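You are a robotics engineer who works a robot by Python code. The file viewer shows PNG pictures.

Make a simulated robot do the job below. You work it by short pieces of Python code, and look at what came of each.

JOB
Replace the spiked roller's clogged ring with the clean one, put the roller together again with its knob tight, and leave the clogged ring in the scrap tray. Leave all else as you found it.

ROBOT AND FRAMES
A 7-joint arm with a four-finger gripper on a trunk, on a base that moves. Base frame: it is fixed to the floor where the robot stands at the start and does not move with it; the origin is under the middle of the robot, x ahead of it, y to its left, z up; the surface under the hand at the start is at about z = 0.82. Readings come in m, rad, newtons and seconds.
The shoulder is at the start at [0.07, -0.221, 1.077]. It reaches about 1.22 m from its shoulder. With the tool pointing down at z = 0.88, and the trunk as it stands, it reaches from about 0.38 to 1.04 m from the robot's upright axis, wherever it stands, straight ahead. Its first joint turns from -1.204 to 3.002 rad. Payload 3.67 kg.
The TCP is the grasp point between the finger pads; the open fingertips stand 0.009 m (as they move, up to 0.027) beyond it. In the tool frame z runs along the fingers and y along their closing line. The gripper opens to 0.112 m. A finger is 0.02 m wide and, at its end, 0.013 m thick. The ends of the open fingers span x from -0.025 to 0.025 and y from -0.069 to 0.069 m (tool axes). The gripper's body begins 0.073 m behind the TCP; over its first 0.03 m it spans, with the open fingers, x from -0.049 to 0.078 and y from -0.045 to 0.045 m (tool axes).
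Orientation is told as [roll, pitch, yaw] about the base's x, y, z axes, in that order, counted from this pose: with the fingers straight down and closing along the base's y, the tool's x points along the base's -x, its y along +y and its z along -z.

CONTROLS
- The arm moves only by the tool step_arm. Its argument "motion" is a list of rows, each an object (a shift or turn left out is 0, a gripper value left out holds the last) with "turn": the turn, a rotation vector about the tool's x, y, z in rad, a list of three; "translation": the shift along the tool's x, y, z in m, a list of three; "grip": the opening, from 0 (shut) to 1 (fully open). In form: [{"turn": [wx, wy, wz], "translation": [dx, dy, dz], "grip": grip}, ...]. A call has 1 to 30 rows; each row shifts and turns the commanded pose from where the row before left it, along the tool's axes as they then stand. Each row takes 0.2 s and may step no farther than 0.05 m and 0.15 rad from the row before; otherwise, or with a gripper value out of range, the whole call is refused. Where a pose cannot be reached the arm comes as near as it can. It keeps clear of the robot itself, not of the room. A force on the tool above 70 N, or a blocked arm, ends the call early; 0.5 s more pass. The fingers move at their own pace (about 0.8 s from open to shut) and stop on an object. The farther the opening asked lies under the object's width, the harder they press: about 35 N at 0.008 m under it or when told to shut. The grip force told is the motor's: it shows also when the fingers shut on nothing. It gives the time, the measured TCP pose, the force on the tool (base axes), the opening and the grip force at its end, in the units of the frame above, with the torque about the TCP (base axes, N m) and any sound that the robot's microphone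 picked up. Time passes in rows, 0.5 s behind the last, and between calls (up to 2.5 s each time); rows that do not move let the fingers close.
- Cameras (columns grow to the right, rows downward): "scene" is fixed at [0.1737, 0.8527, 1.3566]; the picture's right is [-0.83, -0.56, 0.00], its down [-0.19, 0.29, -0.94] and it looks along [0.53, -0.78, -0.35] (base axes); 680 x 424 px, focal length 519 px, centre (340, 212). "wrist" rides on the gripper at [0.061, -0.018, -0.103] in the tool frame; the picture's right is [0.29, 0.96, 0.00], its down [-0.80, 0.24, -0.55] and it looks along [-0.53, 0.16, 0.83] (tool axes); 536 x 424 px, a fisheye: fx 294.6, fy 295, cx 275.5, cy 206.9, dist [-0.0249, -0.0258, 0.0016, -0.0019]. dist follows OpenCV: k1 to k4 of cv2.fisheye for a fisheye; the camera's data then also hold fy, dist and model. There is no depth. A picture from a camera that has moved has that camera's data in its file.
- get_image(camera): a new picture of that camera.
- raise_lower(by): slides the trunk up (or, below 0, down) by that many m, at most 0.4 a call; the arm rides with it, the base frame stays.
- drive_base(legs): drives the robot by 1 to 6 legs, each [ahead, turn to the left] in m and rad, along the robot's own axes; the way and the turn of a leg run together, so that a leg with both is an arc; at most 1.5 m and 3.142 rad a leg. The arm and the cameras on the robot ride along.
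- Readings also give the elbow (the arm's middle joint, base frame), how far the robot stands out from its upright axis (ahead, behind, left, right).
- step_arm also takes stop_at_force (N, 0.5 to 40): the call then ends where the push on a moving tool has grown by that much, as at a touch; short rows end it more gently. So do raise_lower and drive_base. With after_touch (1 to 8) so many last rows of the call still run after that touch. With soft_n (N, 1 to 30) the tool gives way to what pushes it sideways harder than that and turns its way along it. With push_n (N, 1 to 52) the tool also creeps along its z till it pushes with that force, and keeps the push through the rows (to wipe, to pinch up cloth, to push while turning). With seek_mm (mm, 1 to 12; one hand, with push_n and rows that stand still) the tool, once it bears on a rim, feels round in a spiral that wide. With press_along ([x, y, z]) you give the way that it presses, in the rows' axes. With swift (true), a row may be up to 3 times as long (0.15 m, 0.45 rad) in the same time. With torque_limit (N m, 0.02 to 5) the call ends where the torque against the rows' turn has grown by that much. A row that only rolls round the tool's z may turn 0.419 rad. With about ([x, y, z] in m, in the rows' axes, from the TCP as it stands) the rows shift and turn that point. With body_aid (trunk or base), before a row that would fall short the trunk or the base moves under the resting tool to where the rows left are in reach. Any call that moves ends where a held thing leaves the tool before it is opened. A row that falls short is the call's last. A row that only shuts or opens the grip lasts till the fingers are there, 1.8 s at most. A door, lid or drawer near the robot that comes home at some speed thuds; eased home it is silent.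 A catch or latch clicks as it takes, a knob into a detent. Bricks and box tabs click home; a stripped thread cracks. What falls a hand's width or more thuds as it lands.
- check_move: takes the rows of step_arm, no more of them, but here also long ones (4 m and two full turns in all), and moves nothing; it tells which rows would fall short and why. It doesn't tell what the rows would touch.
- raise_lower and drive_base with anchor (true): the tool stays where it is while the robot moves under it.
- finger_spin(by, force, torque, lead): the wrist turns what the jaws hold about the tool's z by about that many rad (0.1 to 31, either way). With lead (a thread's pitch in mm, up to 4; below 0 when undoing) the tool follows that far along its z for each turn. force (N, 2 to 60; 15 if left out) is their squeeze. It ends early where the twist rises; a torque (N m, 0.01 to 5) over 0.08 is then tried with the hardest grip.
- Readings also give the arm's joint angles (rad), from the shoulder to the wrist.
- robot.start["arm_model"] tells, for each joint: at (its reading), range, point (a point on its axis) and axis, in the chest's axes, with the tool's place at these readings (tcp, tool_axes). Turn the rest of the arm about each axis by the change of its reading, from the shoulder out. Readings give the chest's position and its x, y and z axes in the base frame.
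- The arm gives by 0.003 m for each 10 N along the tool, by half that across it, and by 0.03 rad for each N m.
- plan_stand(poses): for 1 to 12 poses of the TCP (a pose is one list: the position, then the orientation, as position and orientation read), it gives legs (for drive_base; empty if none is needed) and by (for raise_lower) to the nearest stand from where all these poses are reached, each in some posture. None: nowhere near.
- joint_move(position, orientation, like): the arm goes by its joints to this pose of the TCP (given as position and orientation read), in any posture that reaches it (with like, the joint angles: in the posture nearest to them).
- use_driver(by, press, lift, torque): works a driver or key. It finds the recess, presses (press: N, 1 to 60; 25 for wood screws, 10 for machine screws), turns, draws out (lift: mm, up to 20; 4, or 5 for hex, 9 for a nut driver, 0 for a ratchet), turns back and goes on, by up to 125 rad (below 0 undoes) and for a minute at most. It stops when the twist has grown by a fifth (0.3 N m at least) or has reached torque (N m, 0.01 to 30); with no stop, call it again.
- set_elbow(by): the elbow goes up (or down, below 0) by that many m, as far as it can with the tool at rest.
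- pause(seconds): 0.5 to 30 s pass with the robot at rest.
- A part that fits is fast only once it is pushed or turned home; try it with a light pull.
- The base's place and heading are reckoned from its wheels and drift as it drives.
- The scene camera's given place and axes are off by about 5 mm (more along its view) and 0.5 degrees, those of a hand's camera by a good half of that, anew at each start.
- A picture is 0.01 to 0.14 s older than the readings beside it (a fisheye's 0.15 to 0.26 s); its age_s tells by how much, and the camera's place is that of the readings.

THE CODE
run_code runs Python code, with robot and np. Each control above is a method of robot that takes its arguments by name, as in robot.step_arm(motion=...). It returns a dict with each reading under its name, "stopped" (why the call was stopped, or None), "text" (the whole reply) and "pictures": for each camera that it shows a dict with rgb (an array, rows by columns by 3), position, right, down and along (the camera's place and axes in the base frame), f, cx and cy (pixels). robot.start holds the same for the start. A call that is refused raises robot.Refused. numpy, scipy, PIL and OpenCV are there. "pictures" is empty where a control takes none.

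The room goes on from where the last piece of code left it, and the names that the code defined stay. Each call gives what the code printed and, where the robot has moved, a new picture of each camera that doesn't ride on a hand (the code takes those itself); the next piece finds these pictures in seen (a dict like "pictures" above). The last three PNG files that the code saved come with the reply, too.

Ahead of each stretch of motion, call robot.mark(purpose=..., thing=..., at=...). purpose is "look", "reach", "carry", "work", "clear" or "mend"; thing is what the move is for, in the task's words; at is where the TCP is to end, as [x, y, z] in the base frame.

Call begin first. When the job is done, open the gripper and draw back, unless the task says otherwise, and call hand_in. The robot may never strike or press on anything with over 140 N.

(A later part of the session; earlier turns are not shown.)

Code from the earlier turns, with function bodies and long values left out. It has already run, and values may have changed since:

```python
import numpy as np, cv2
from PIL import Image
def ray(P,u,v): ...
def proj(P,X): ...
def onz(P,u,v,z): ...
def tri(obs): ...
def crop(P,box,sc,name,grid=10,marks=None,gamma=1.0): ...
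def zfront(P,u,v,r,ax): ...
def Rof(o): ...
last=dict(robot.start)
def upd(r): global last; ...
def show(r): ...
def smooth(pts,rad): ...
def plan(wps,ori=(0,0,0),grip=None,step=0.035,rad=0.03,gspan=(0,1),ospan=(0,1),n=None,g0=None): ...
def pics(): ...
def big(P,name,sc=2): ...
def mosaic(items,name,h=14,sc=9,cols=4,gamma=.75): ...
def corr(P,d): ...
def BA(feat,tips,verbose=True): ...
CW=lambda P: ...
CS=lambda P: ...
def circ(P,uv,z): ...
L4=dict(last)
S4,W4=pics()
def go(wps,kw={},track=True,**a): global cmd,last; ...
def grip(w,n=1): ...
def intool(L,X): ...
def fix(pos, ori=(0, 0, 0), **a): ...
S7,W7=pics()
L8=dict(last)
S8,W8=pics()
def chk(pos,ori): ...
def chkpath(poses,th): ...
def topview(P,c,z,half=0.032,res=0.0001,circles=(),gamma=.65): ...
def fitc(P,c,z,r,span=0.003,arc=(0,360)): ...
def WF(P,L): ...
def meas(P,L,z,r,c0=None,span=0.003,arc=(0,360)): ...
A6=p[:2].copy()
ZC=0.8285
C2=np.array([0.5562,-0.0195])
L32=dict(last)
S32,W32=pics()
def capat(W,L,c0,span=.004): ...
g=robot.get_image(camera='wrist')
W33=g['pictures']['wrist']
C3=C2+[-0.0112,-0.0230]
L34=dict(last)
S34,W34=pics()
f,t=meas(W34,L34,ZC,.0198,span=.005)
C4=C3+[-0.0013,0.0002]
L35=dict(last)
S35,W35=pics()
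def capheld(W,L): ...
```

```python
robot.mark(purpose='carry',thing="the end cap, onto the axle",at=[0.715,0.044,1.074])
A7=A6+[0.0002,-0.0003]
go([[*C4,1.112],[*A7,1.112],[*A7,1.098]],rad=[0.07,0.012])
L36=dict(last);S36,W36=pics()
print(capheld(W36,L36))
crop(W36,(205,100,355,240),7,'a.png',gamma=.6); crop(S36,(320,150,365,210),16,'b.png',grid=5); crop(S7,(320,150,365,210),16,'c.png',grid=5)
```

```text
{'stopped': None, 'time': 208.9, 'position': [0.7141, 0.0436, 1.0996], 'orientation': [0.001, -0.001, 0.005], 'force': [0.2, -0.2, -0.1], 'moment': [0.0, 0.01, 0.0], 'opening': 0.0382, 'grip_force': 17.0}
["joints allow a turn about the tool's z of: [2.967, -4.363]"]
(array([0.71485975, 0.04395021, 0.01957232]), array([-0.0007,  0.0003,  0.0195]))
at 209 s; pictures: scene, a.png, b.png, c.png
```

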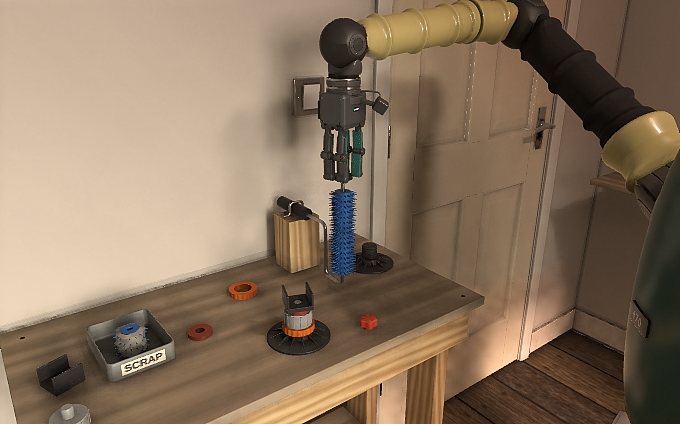

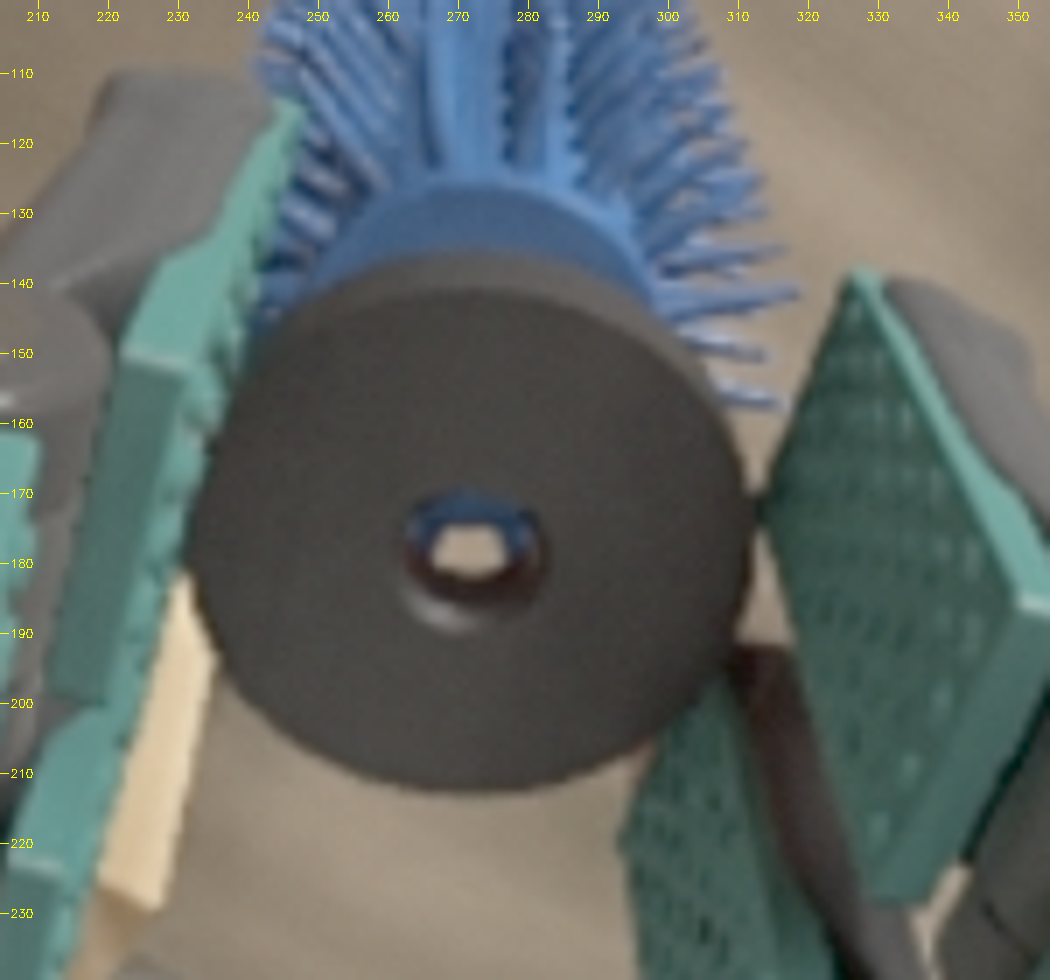

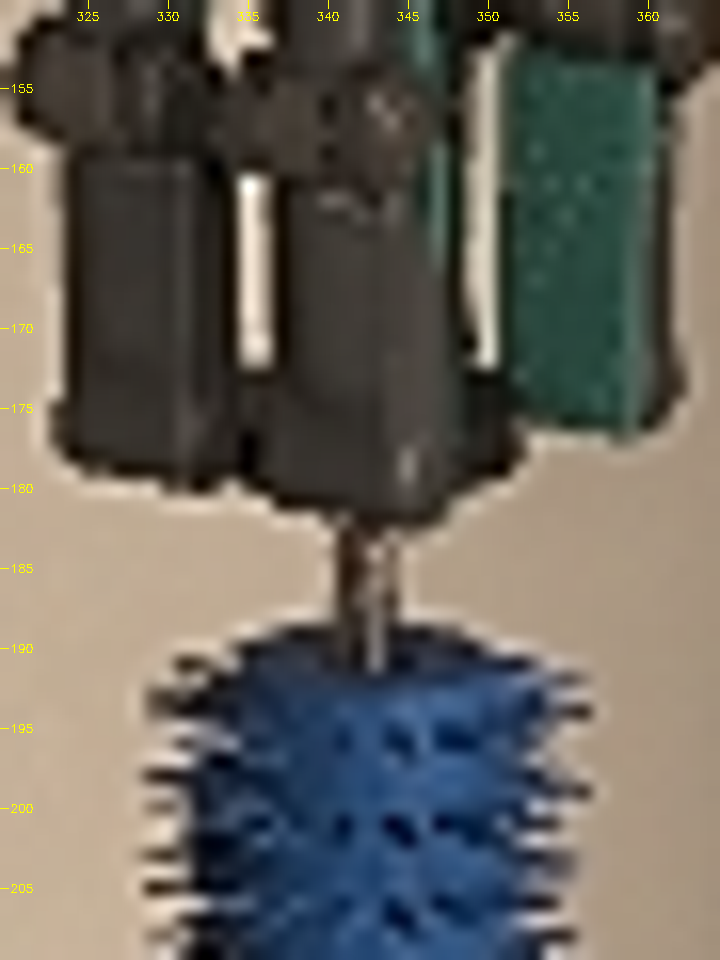

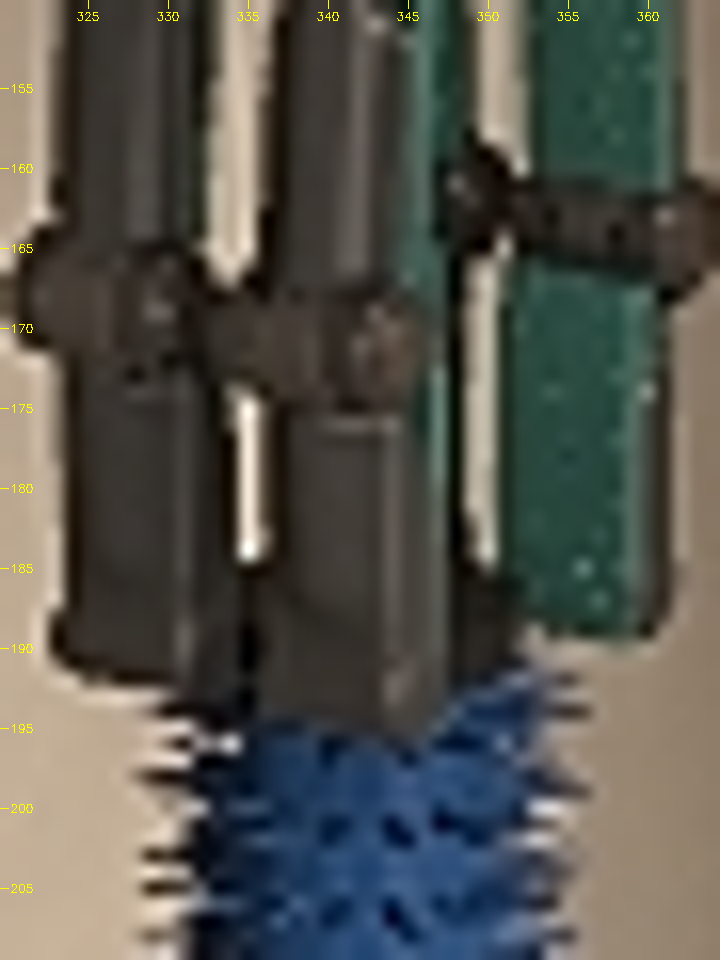

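```python
r=go([[*(A7+[0,0.0002]),1.069]],n=10,kw=dict(stop_at_force=6))
L37=dict(last);S37,W37=pics()
crop(W37,(205,110,355,250),7,'a.png',gamma=.6); crop(S37,(320,150,365,210),16,'b.png',grid=5)
```

```text
{'stopped': "stopped in row 10: the force on the tool changed by as much as was asked; the commanded pose now lies on the row's line, as far along as the tool got", 'time': 211.5, 'position': [0.7136, 0.0441, 1.0745], 'orientation': [0.001, -0.002, 0.005], 'force': [0.2, -0.4, 0.6], 'moment': [-0.01, -0.02, -0.02], 'opening': 0.0382, 'grip_force': 17.3}
["joints allow a turn about the tool's z of: [2.967, -4.363]", "stopped in row 10: the force on the tool changed by as much as was asked; the commanded pose now lies on the row's line, as far along as the tool got"]
at 212 s; pictures: scene, a.png, b.png
```

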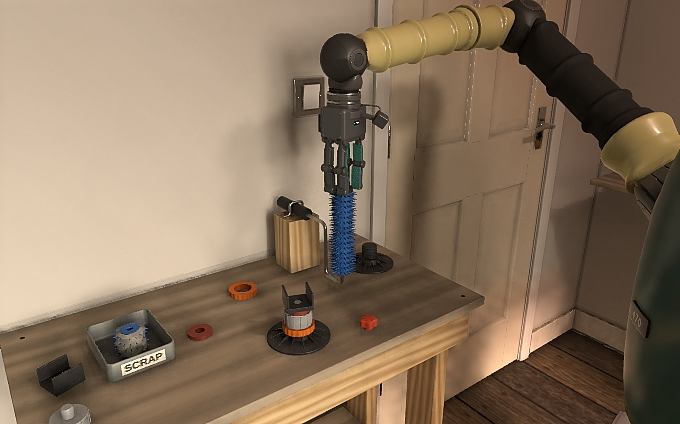

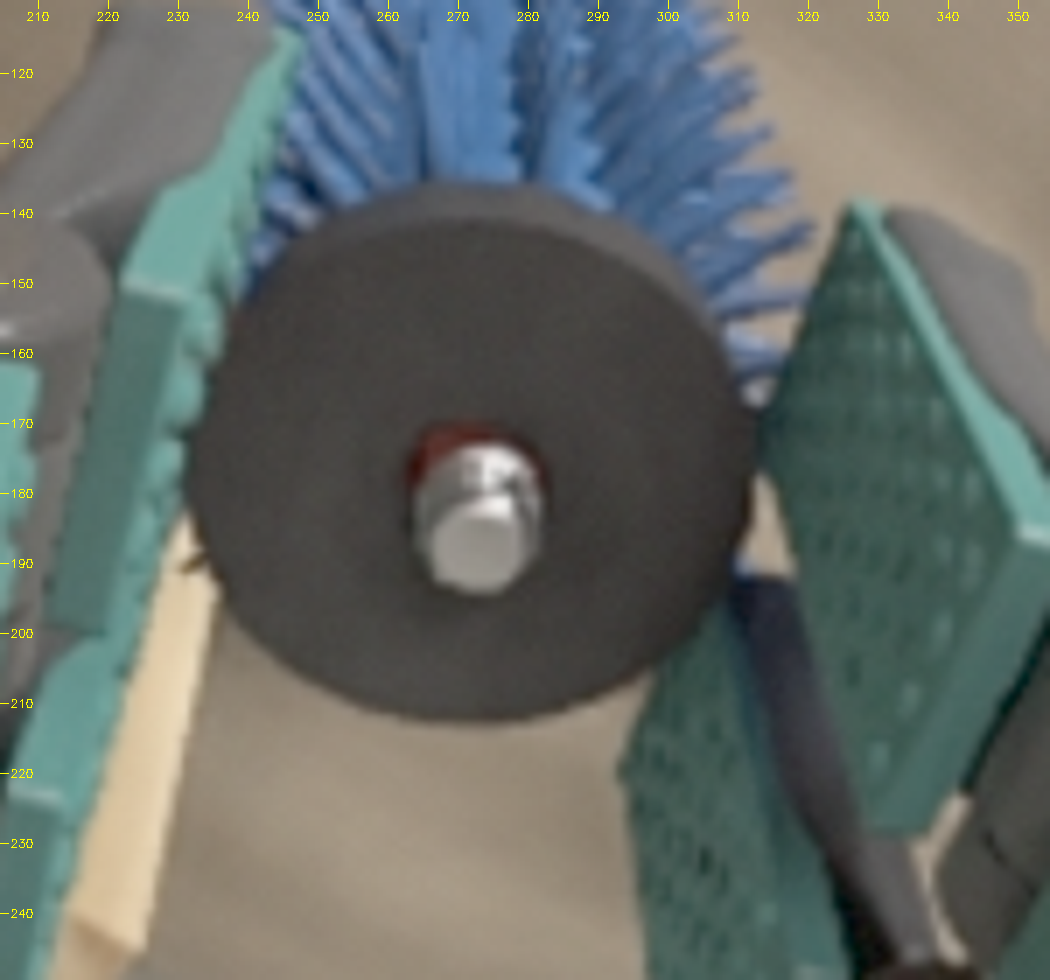

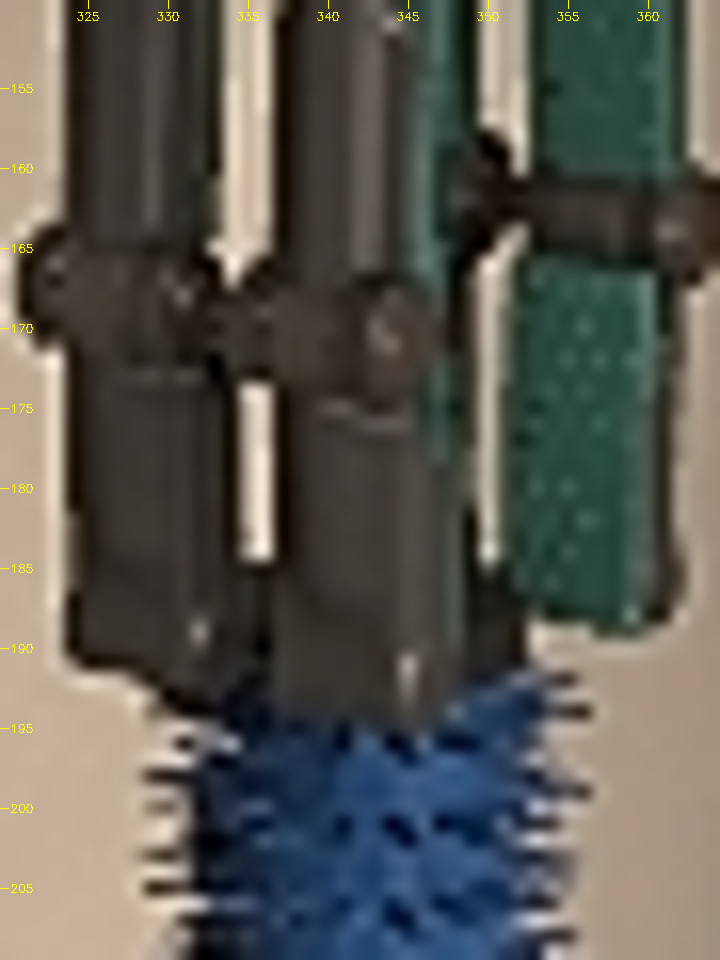

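```python
tip=onz(WF(W37,L37),272.5,188.5,1.0615); print('axle',tip,intool(L37,tip))
robot.mark(purpose='clear',thing="the end cap",at=[0.715,0.044,1.11])
grip(0.052)
L37b=dict(last);S37b,W37b=pics()
p=np.array(last['position']); A8=p[:2].copy()
K=np.array([0.6025,0.1250])
robot.mark(purpose='reach',thing="the knob",at=[*K,0.852])
go([[p[0],p[1],1.115],[*K,1.115],[*K,0.885]],rad=[0.025,0.06])
L38=dict(last);S38,W38=pics()
ZK=0.841
Image.fromarray(topview(WF(W38,L38),L38['position'],ZK,half=.04,circles=[(*L38['position'][:2],0.017),(*L38['position'][:2],0.0001)])).save('a.png'); big(W38,'w.png')
```

```text
axle [0.71535338 0.04523849 1.0615    ] [-0.0017  0.0011  0.013 ]
{'stopped': None, 'time': 212.1, 'position': [0.7141, 0.0436, 1.074], 'orientation': [0.001, -0.001, 0.005], 'force': [0.0, 0.4, 0.2], 'moment': [0.02, 0.01, 0.02], 'opening': 0.0516, 'grip_force': 0.1}
['mean force: [0.1, 0.01, 0.28]', "joints allow a turn about the tool's z of: [2.967, -4.363]"]
{'stopped': None, 'time': 215.6, 'position': [0.6044, 0.1262, 0.8853], 'orientation': [0.003, -0.001, -0.004], 'force': [0.5, 0.2, -0.4], 'moment': [-0.02, -0.01, 0.0], 'opening': 0.051, 'grip_force': 0.0}
["joints allow a turn about the tool's z of: [2.793, -4.712]"]
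at 216 s; pictures: scene, a.png, w.png
```

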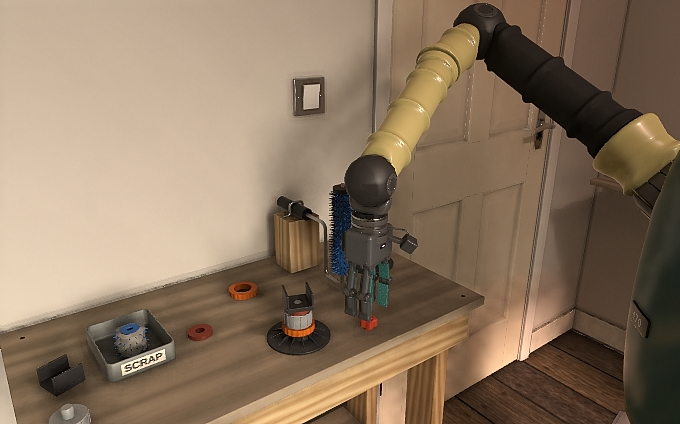

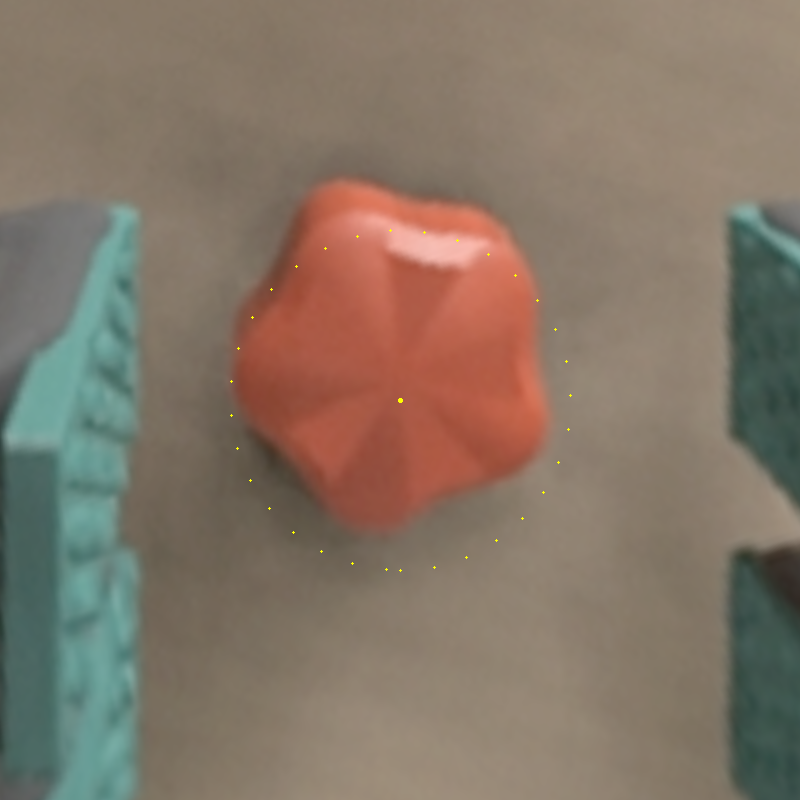

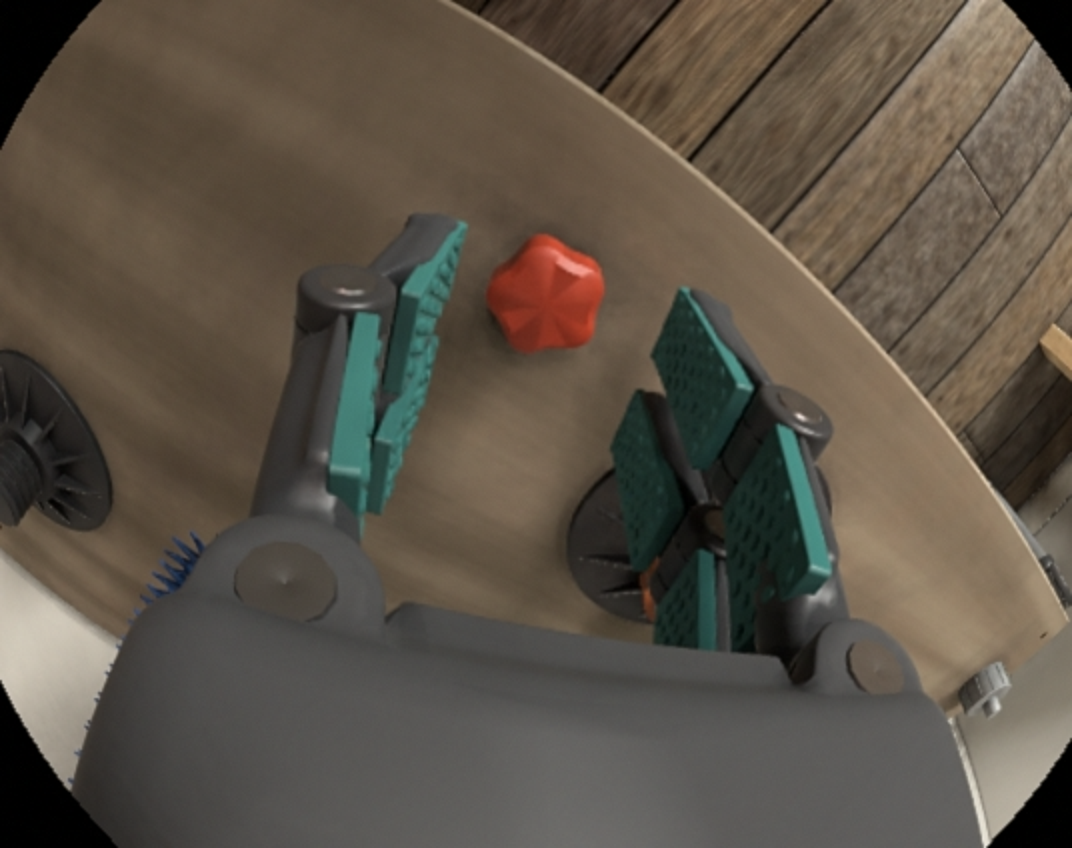

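```python
K2=K+[-0.0028,-0.0003]
go([[*K2,0.872],[*K2,0.8523]],step=0.014,grip=0.043,rad=0.005)
grip(0.024)
L39=dict(last);S39,W39=pics()
def tv(W,L,dz,r=0.016):
    Rt=Rof(L['orientation']); c=np.array(L['position'])+Rt@[0,0,dz]
    return topview(WF(W,L),c,c[2],half=.028,circles=[(c[0],c[1],r),(c[0],c[1],0.0001)])
Image.fromarray(tv(W39,L39,0.0113)).save('a.png'); crop(W39,(215,110,345,250),8,'b.png',gamma=.6)
```

```text
{'stopped': None, 'time': 217.2, 'position': [0.5996, 0.1262, 0.8514], 'orientation': [0.004, -0.001, -0.006], 'force': [-0.2, -0.1, -0.5], 'moment': [0.03, 0.02, 0.01], 'opening': 0.0433, 'grip_force': 0.2}
["joints allow a turn about the tool's z of: [2.793, -4.712]"]
{'stopped': None, 'time': 218.3, 'position': [0.5996, 0.1257, 0.8516], 'orientation': [0.004, 0.001, -0.006], 'force': [0.5, 0.3, 0.1], 'moment': [-0.02, 0.02, -0.02], 'opening': 0.0306, 'grip_force': 20.6}
['mean force: [0.33, 0.06, -0.33]', "joints allow a turn about the tool's z of: [2.793, -4.712]"]
at 218 s; pictures: scene, a.png, b.png
```

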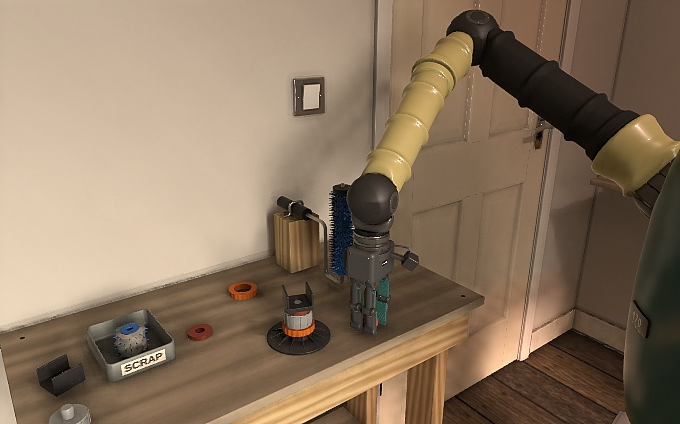

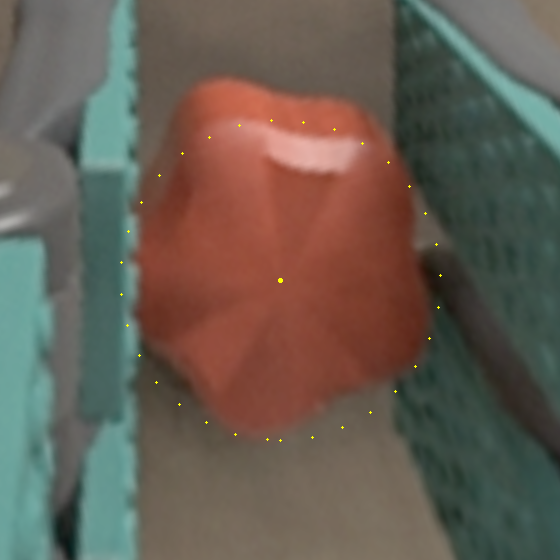

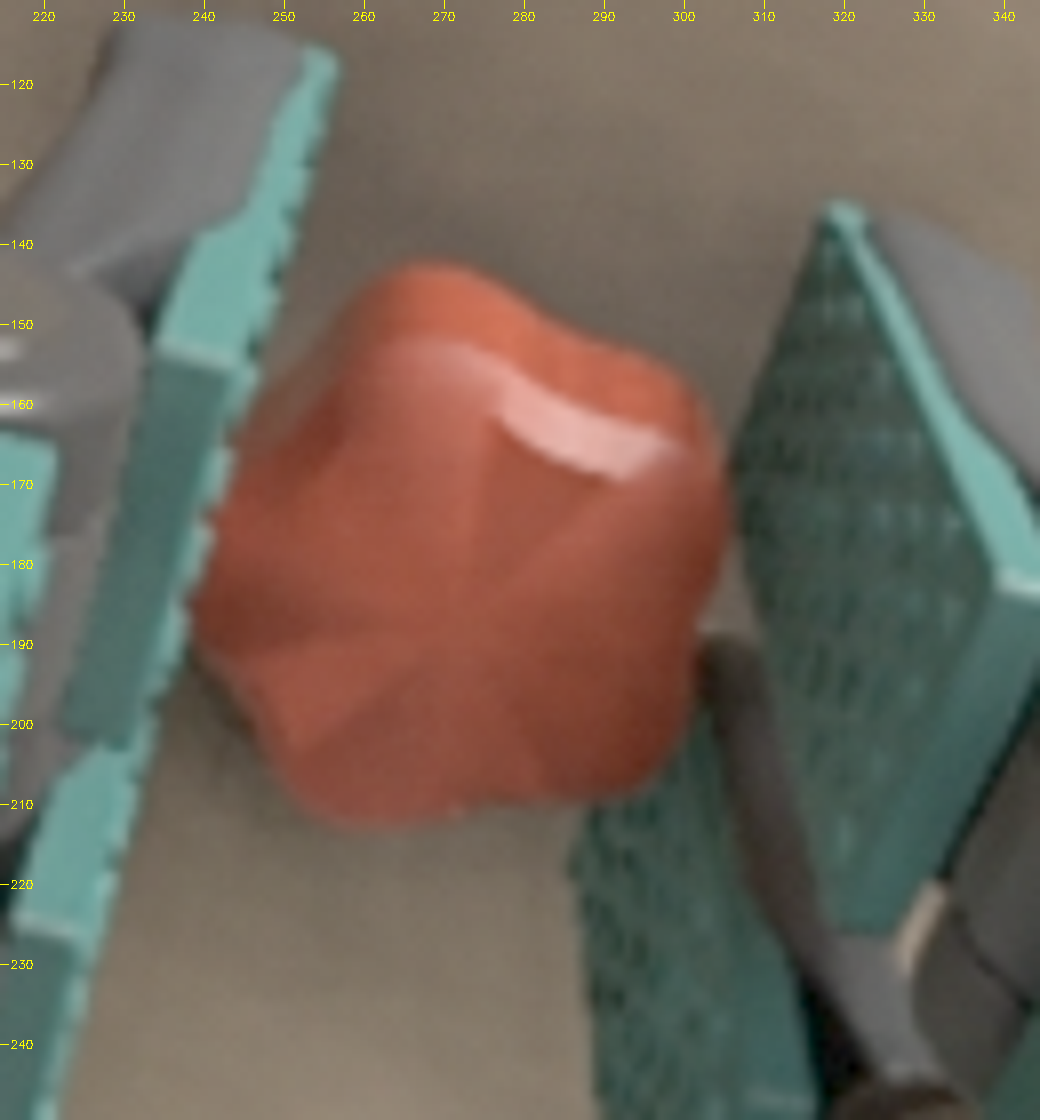

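```python
A9=A8+[0.0012,0.0009]
robot.mark(purpose='carry',thing="the knob, onto the axle's thread",at=[0.715,0.045,1.093])
go([[*K2,1.114],[*A9,1.114],[*A9,1.100]],rad=[0.06,0.012])
L40=dict(last);S40,W40=pics()
f,t=meas(W40,L40,1.0545,.0198,span=.003,arc=(100,235));print('cap',f,t)
f4,t4=meas(W4,L4,1.0545,.0198,span=.003,arc=(100-149,235-149));print('cap at unscrewing',f4,t4)
crop(W40,(215,100,345,240),8,'a.png',gamma=.6); crop(S40,(320,150,365,210),16,'b.png',grid=5)
Image.fromarray(topview(WF(W40,L40),L40['position'],1.0545,circles=[f,(*L40['position'][:2],.0001)])).save('c.png')
```

```text
{'stopped': None, 'time': 221.7, 'position': [0.7156, 0.0442, 1.1005], 'orientation': [0.001, -0.002, -0.004], 'force': [0.9, -0.1, -0.3], 'moment': [-0.01, -0.02, 0.02], 'opening': 0.0306, 'grip_force': 19.6}
["joints allow a turn about the tool's z of: [2.967, -4.363]"]
cap [0.71342566 0.04349188 0.01997168] [ 0.0023 -0.0008  0.046 ]
cap at unscrewing [0.71637545 0.04899613 0.01894077] [ 0.0016 -0.0001  0.0444]
at 222 s; pictures: scene, a.png, b.png, c.png
```

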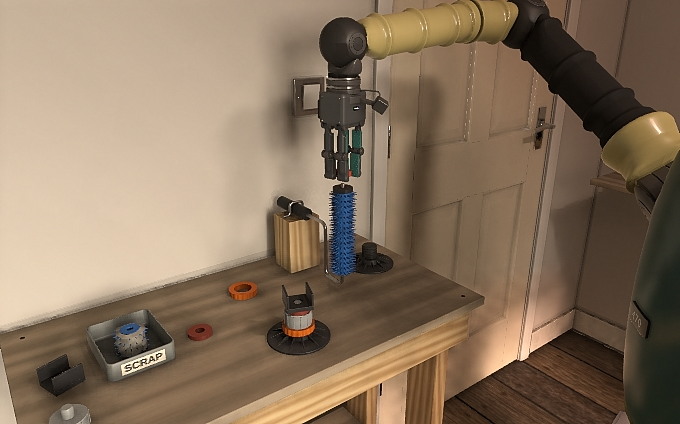

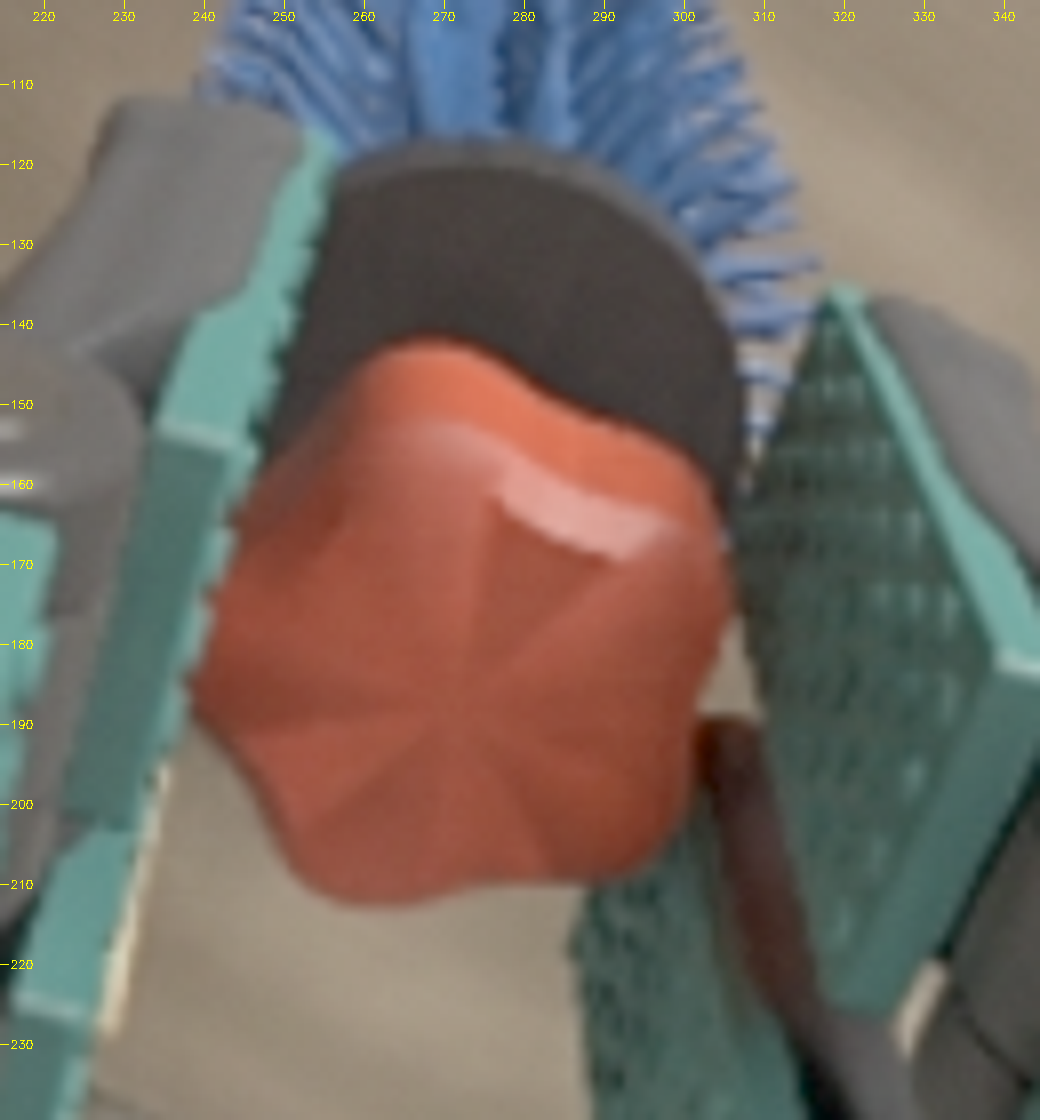

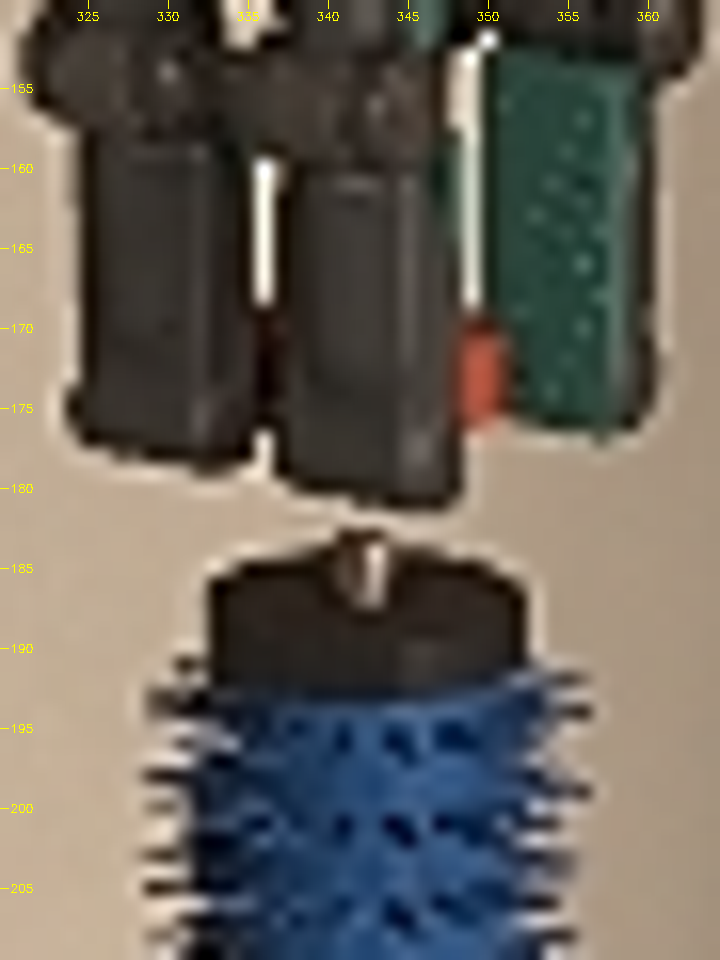

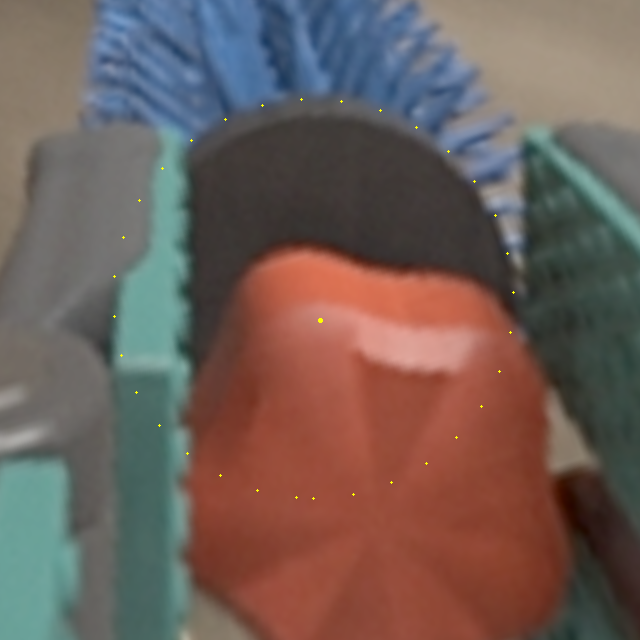

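```python
r=go([[*(A9+[-0.0002,0.0]),1.087]],n=8,kw=dict(stop_at_force=4))
L41=dict(last);S41,W41=pics()
crop(W41,(215,100,345,240),8,'a.png',gamma=.6); crop(S41,(320,150,365,210),16,'b.png',grid=5)
```

```text
{'stopped': "stopped in row 6: the force on the tool changed by as much as was asked; the commanded pose now lies on the row's line, as far along as the tool got", 'time': 223.4, 'position': [0.7146, 0.0445, 1.0926], 'orientation': [0.001, -0.001, -0.006], 'force': [0.4, -2.9, 2.1], 'moment': [0.0, 0.04, -0.07], 'opening': 0.0306, 'grip_force': 20.2}
["joints allow a turn about the tool's z of: [2.967, -4.363]", "stopped in row 6: the force on the tool changed by as much as was asked; the commanded pose now lies on the row's line, as far along as the tool got"]
at 223 s; pictures: scene, a.png, b.png
```

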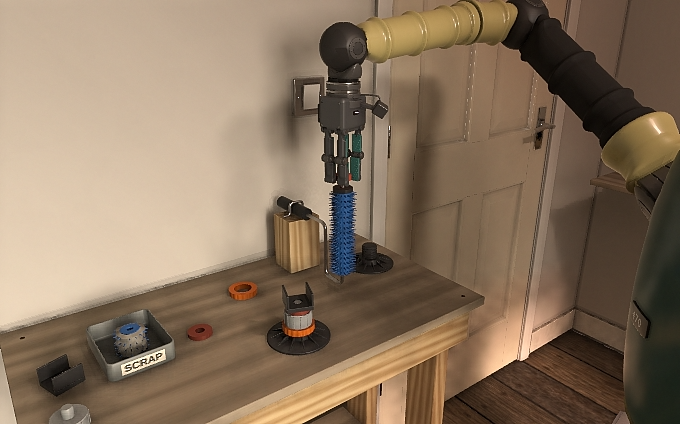

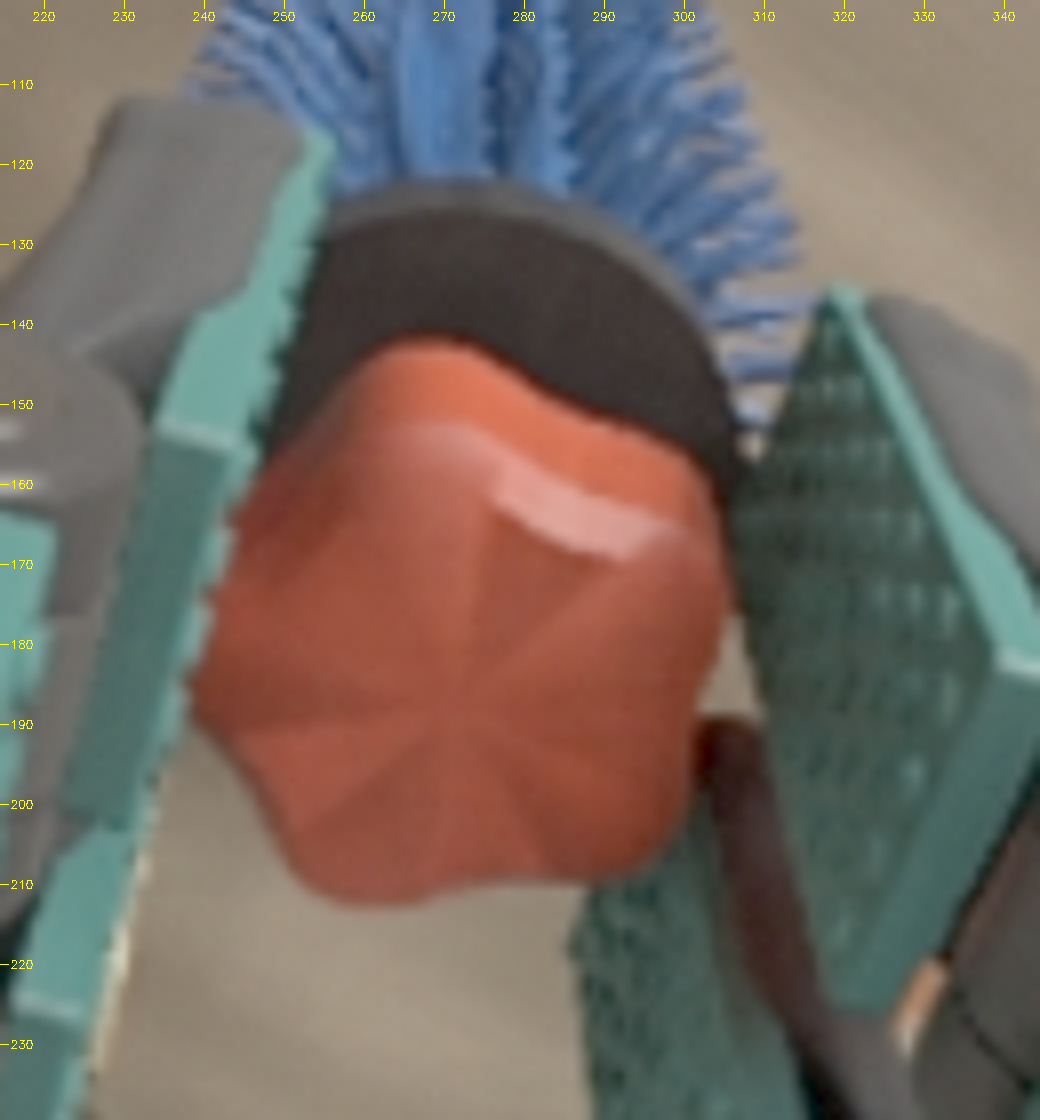

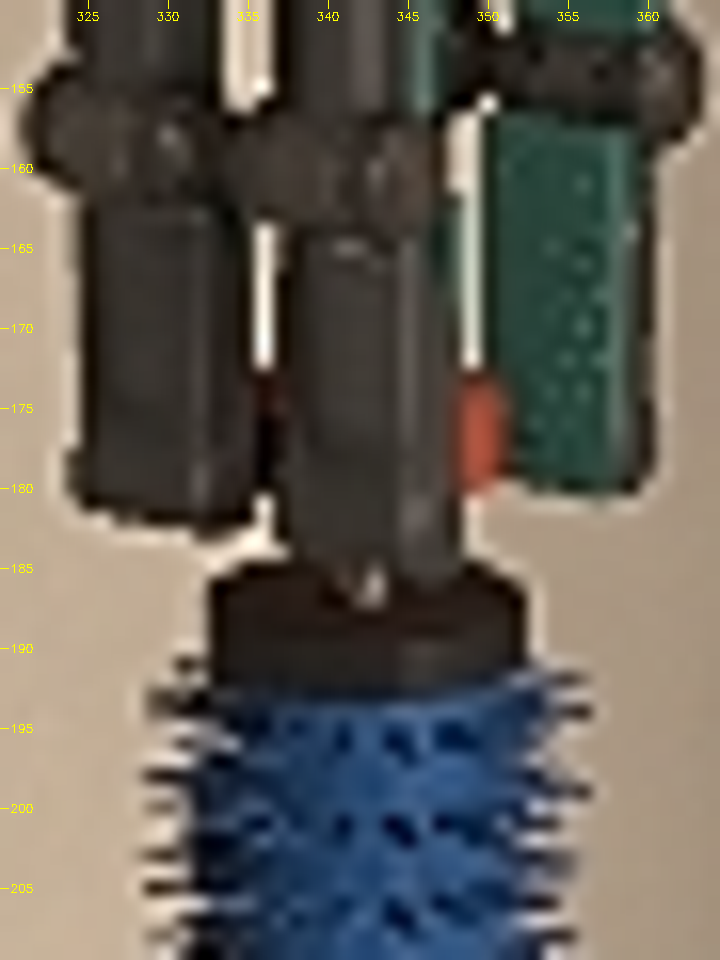

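```python
robot.mark(purpose='work',thing="screw the knob on",at=[0.715,0.044,1.087])
rows=[{'translation':[0,-0.0005,0]},{}]+[{'turn':[0,0,0.2]}]*14
r=upd(robot.step_arm(motion=rows,push_n=5,torque_limit=0.4)); print(r['text']); cmd=None
L42=dict(last);S42,W42=pics()
crop(W42,(215,100,345,240),8,'a.png',gamma=.6); crop(S42,(320,150,365,210),16,'b.png',grid=5)
```

```text
time: 227.0
position: [0.7165, 0.0447, 1.0922]
orientation: [-0.002, 0.004, -2.801]
force: [4.8, -2.1, 4.2]
moment: [0.12, -0.05, 0.05]
opening: 0.0306
grip_force: 20.1
joint angles: [2.834, -0.082, -0.147, 1.897, 0.154, -0.949, 3.028]
elbow: [0.317, -0.0549, 1.5644]
joints allow a turn about the tool's z of: [0.175, -6.283]
trunk travel left (down, up): [-0.526, 0.314]
robot x, y, heading: [0.0019, -0.0005, 0.435]
stands out: [0.757, 0.28, 0.3, 0.315]
chest position: [0.0003, 0.0015, 1.0775]
chest axes: [[0.9074, 0.4203, -0.0004], [-0.4203, 0.9074, -0.0009], [0.0, 0.001, 1.0]]
at 227 s; pictures: scene, a.png, b.png
```

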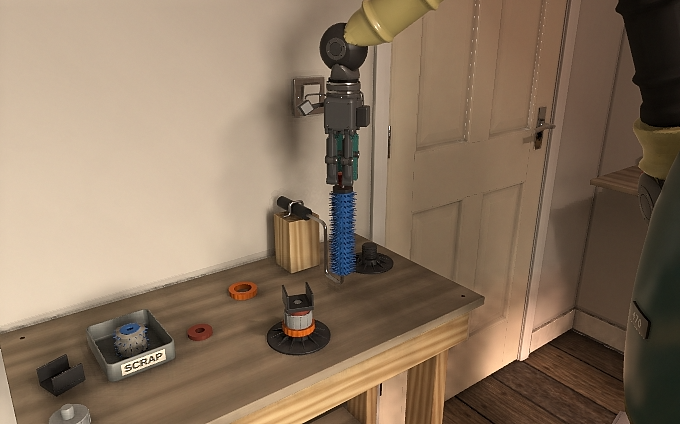

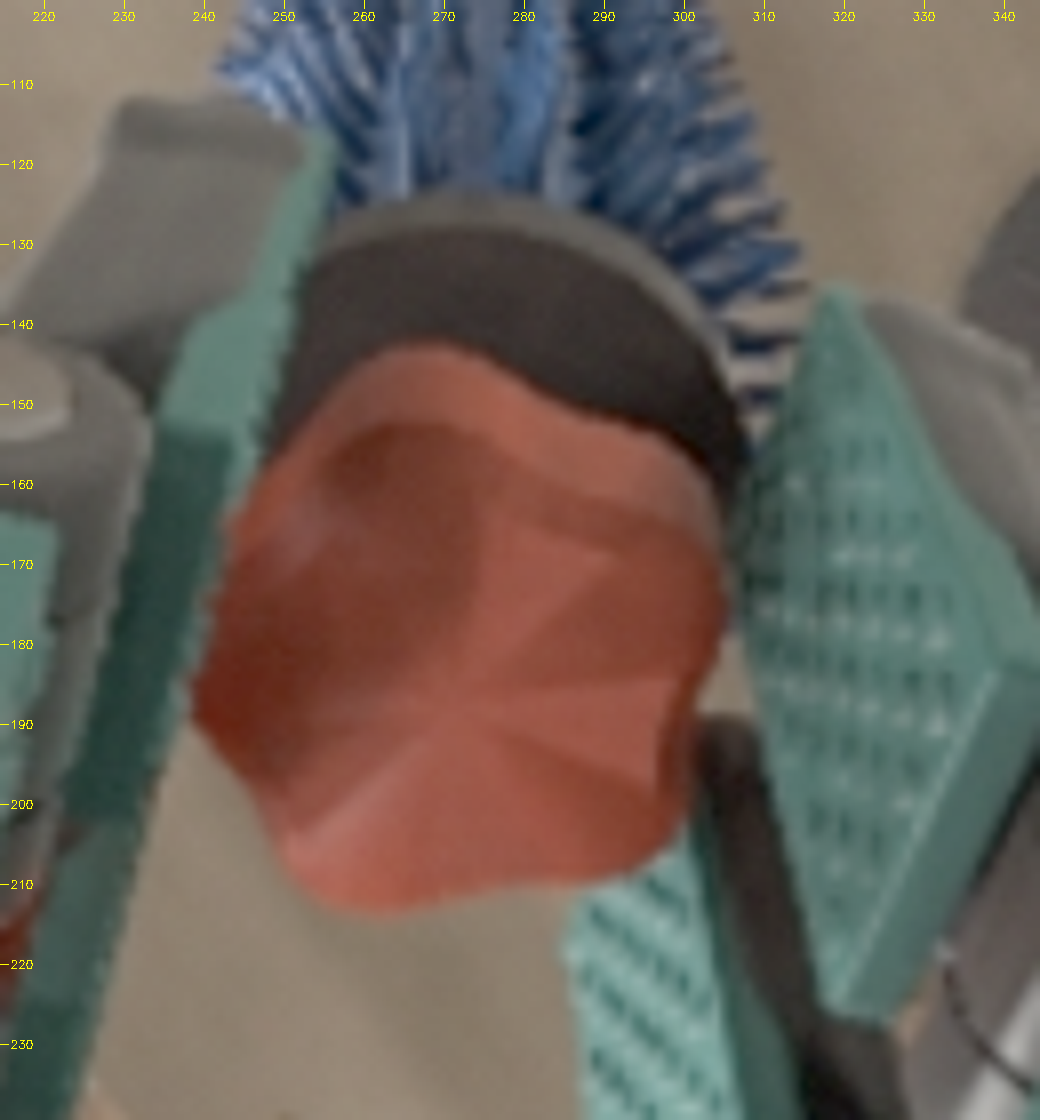

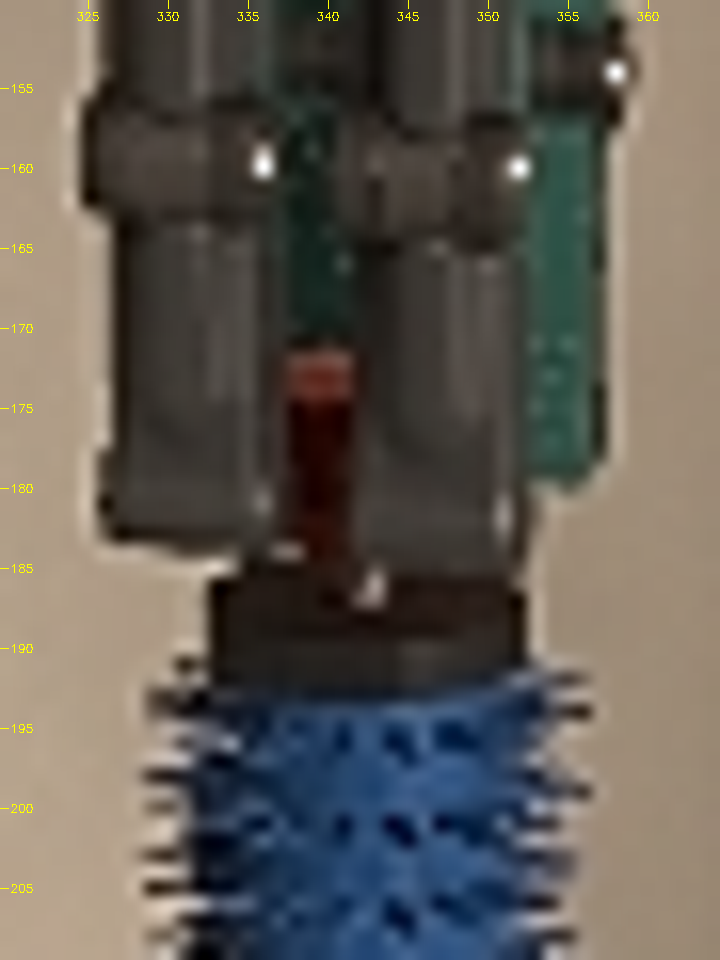

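```python
Rt=Rof(last['orientation'])
d=Rt.T@np.array([0.0007,-0.0003,0.003])
r=upd(robot.step_arm(motion=[{'translation':(d/2).tolist()}]*2+[{},{}])); print(r['text'])
```

```text
time: 227.8
position: [0.7166, 0.0447, 1.0922]
orientation: [-0.002, 0.004, -2.801]
force: [0.1, -2.6, -2.0]
mean force: [0.7, -1.92, -1.84]
moment: [-0.04, 0.0, -0.02]
opening: 0.0306
grip_force: 19.9
joint angles: [2.827, -0.12, -0.175, 1.897, 0.206, -0.958, 2.983]
elbow: [0.3074, -0.0402, 1.5544]
joints allow a turn about the tool's z of: [0.175, -6.283]
trunk travel left (down, up): [-0.526, 0.314]
robot x, y, heading: [0.0019, -0.0005, 0.435]
stands out: [0.757, 0.28, 0.3, 0.317]
chest position: [0.0011, -0.0012, 1.0778]
chest axes: [[0.9072, 0.4207, -0.0003], [-0.4207, 0.9072, 0.0005], [0.0004, -0.0004, 1.0]]
at 228 s; pictures: scene
```

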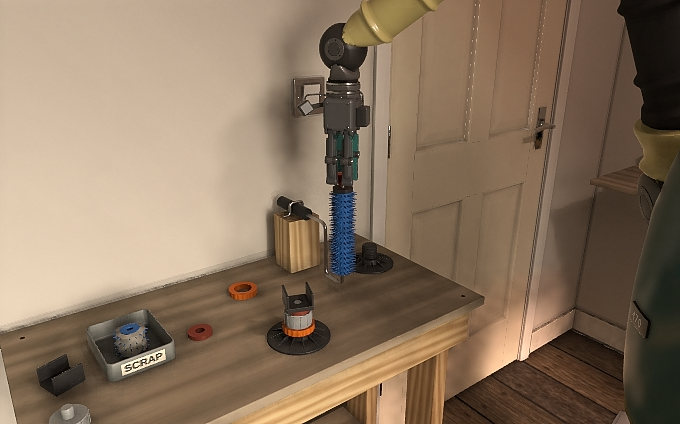

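```python
robot.mark(purpose='work',thing="screw the knob tight",at=[0.715,0.044,1.087])
r=upd(robot.finger_spin(by=31,force=20,torque=0.7,lead=1.25)); print(r['text'])
L43=dict(last);S43,W43=pics(); big(W43,'w.png')
crop(W43,(215,110,345,250),8,'a.png',gamma=.6); crop(S43,(320,150,365,210),16,'b.png',grid=5)
```

```text
time: 296.8
position: [0.7166, 0.0454, 1.0884]
orientation: [0.009, -0.004, 0.949]
force: [-0.5, 0.4, 0.3]
mean force: [-0.06, -0.1, -0.07]
moment: [0.0, 0.05, 0.01]
opening: 0.0442
grip_force: 0.1
joint angles: [2.639, 0.705, 0.611, 1.897, -0.876, -1.285, 0.185]
elbow: [0.4933, -0.369, 1.4236]
trunk travel left (down, up): [-0.525, 0.315]
robot x, y, heading: [0.0019, -0.0006, 0.435]
stands out: [0.731, 0.28, 0.3, 0.641]
chest position: [0.001, -0.0012, 1.0775]
chest axes: [[0.9072, 0.4207, -0.0002], [-0.4207, 0.9072, 0.0005], [0.0003, -0.0004, 1.0]]
fingers rolled: 15.08
strokes: 6
at 297 s; pictures: scene, w.png, a.png, b.png
```

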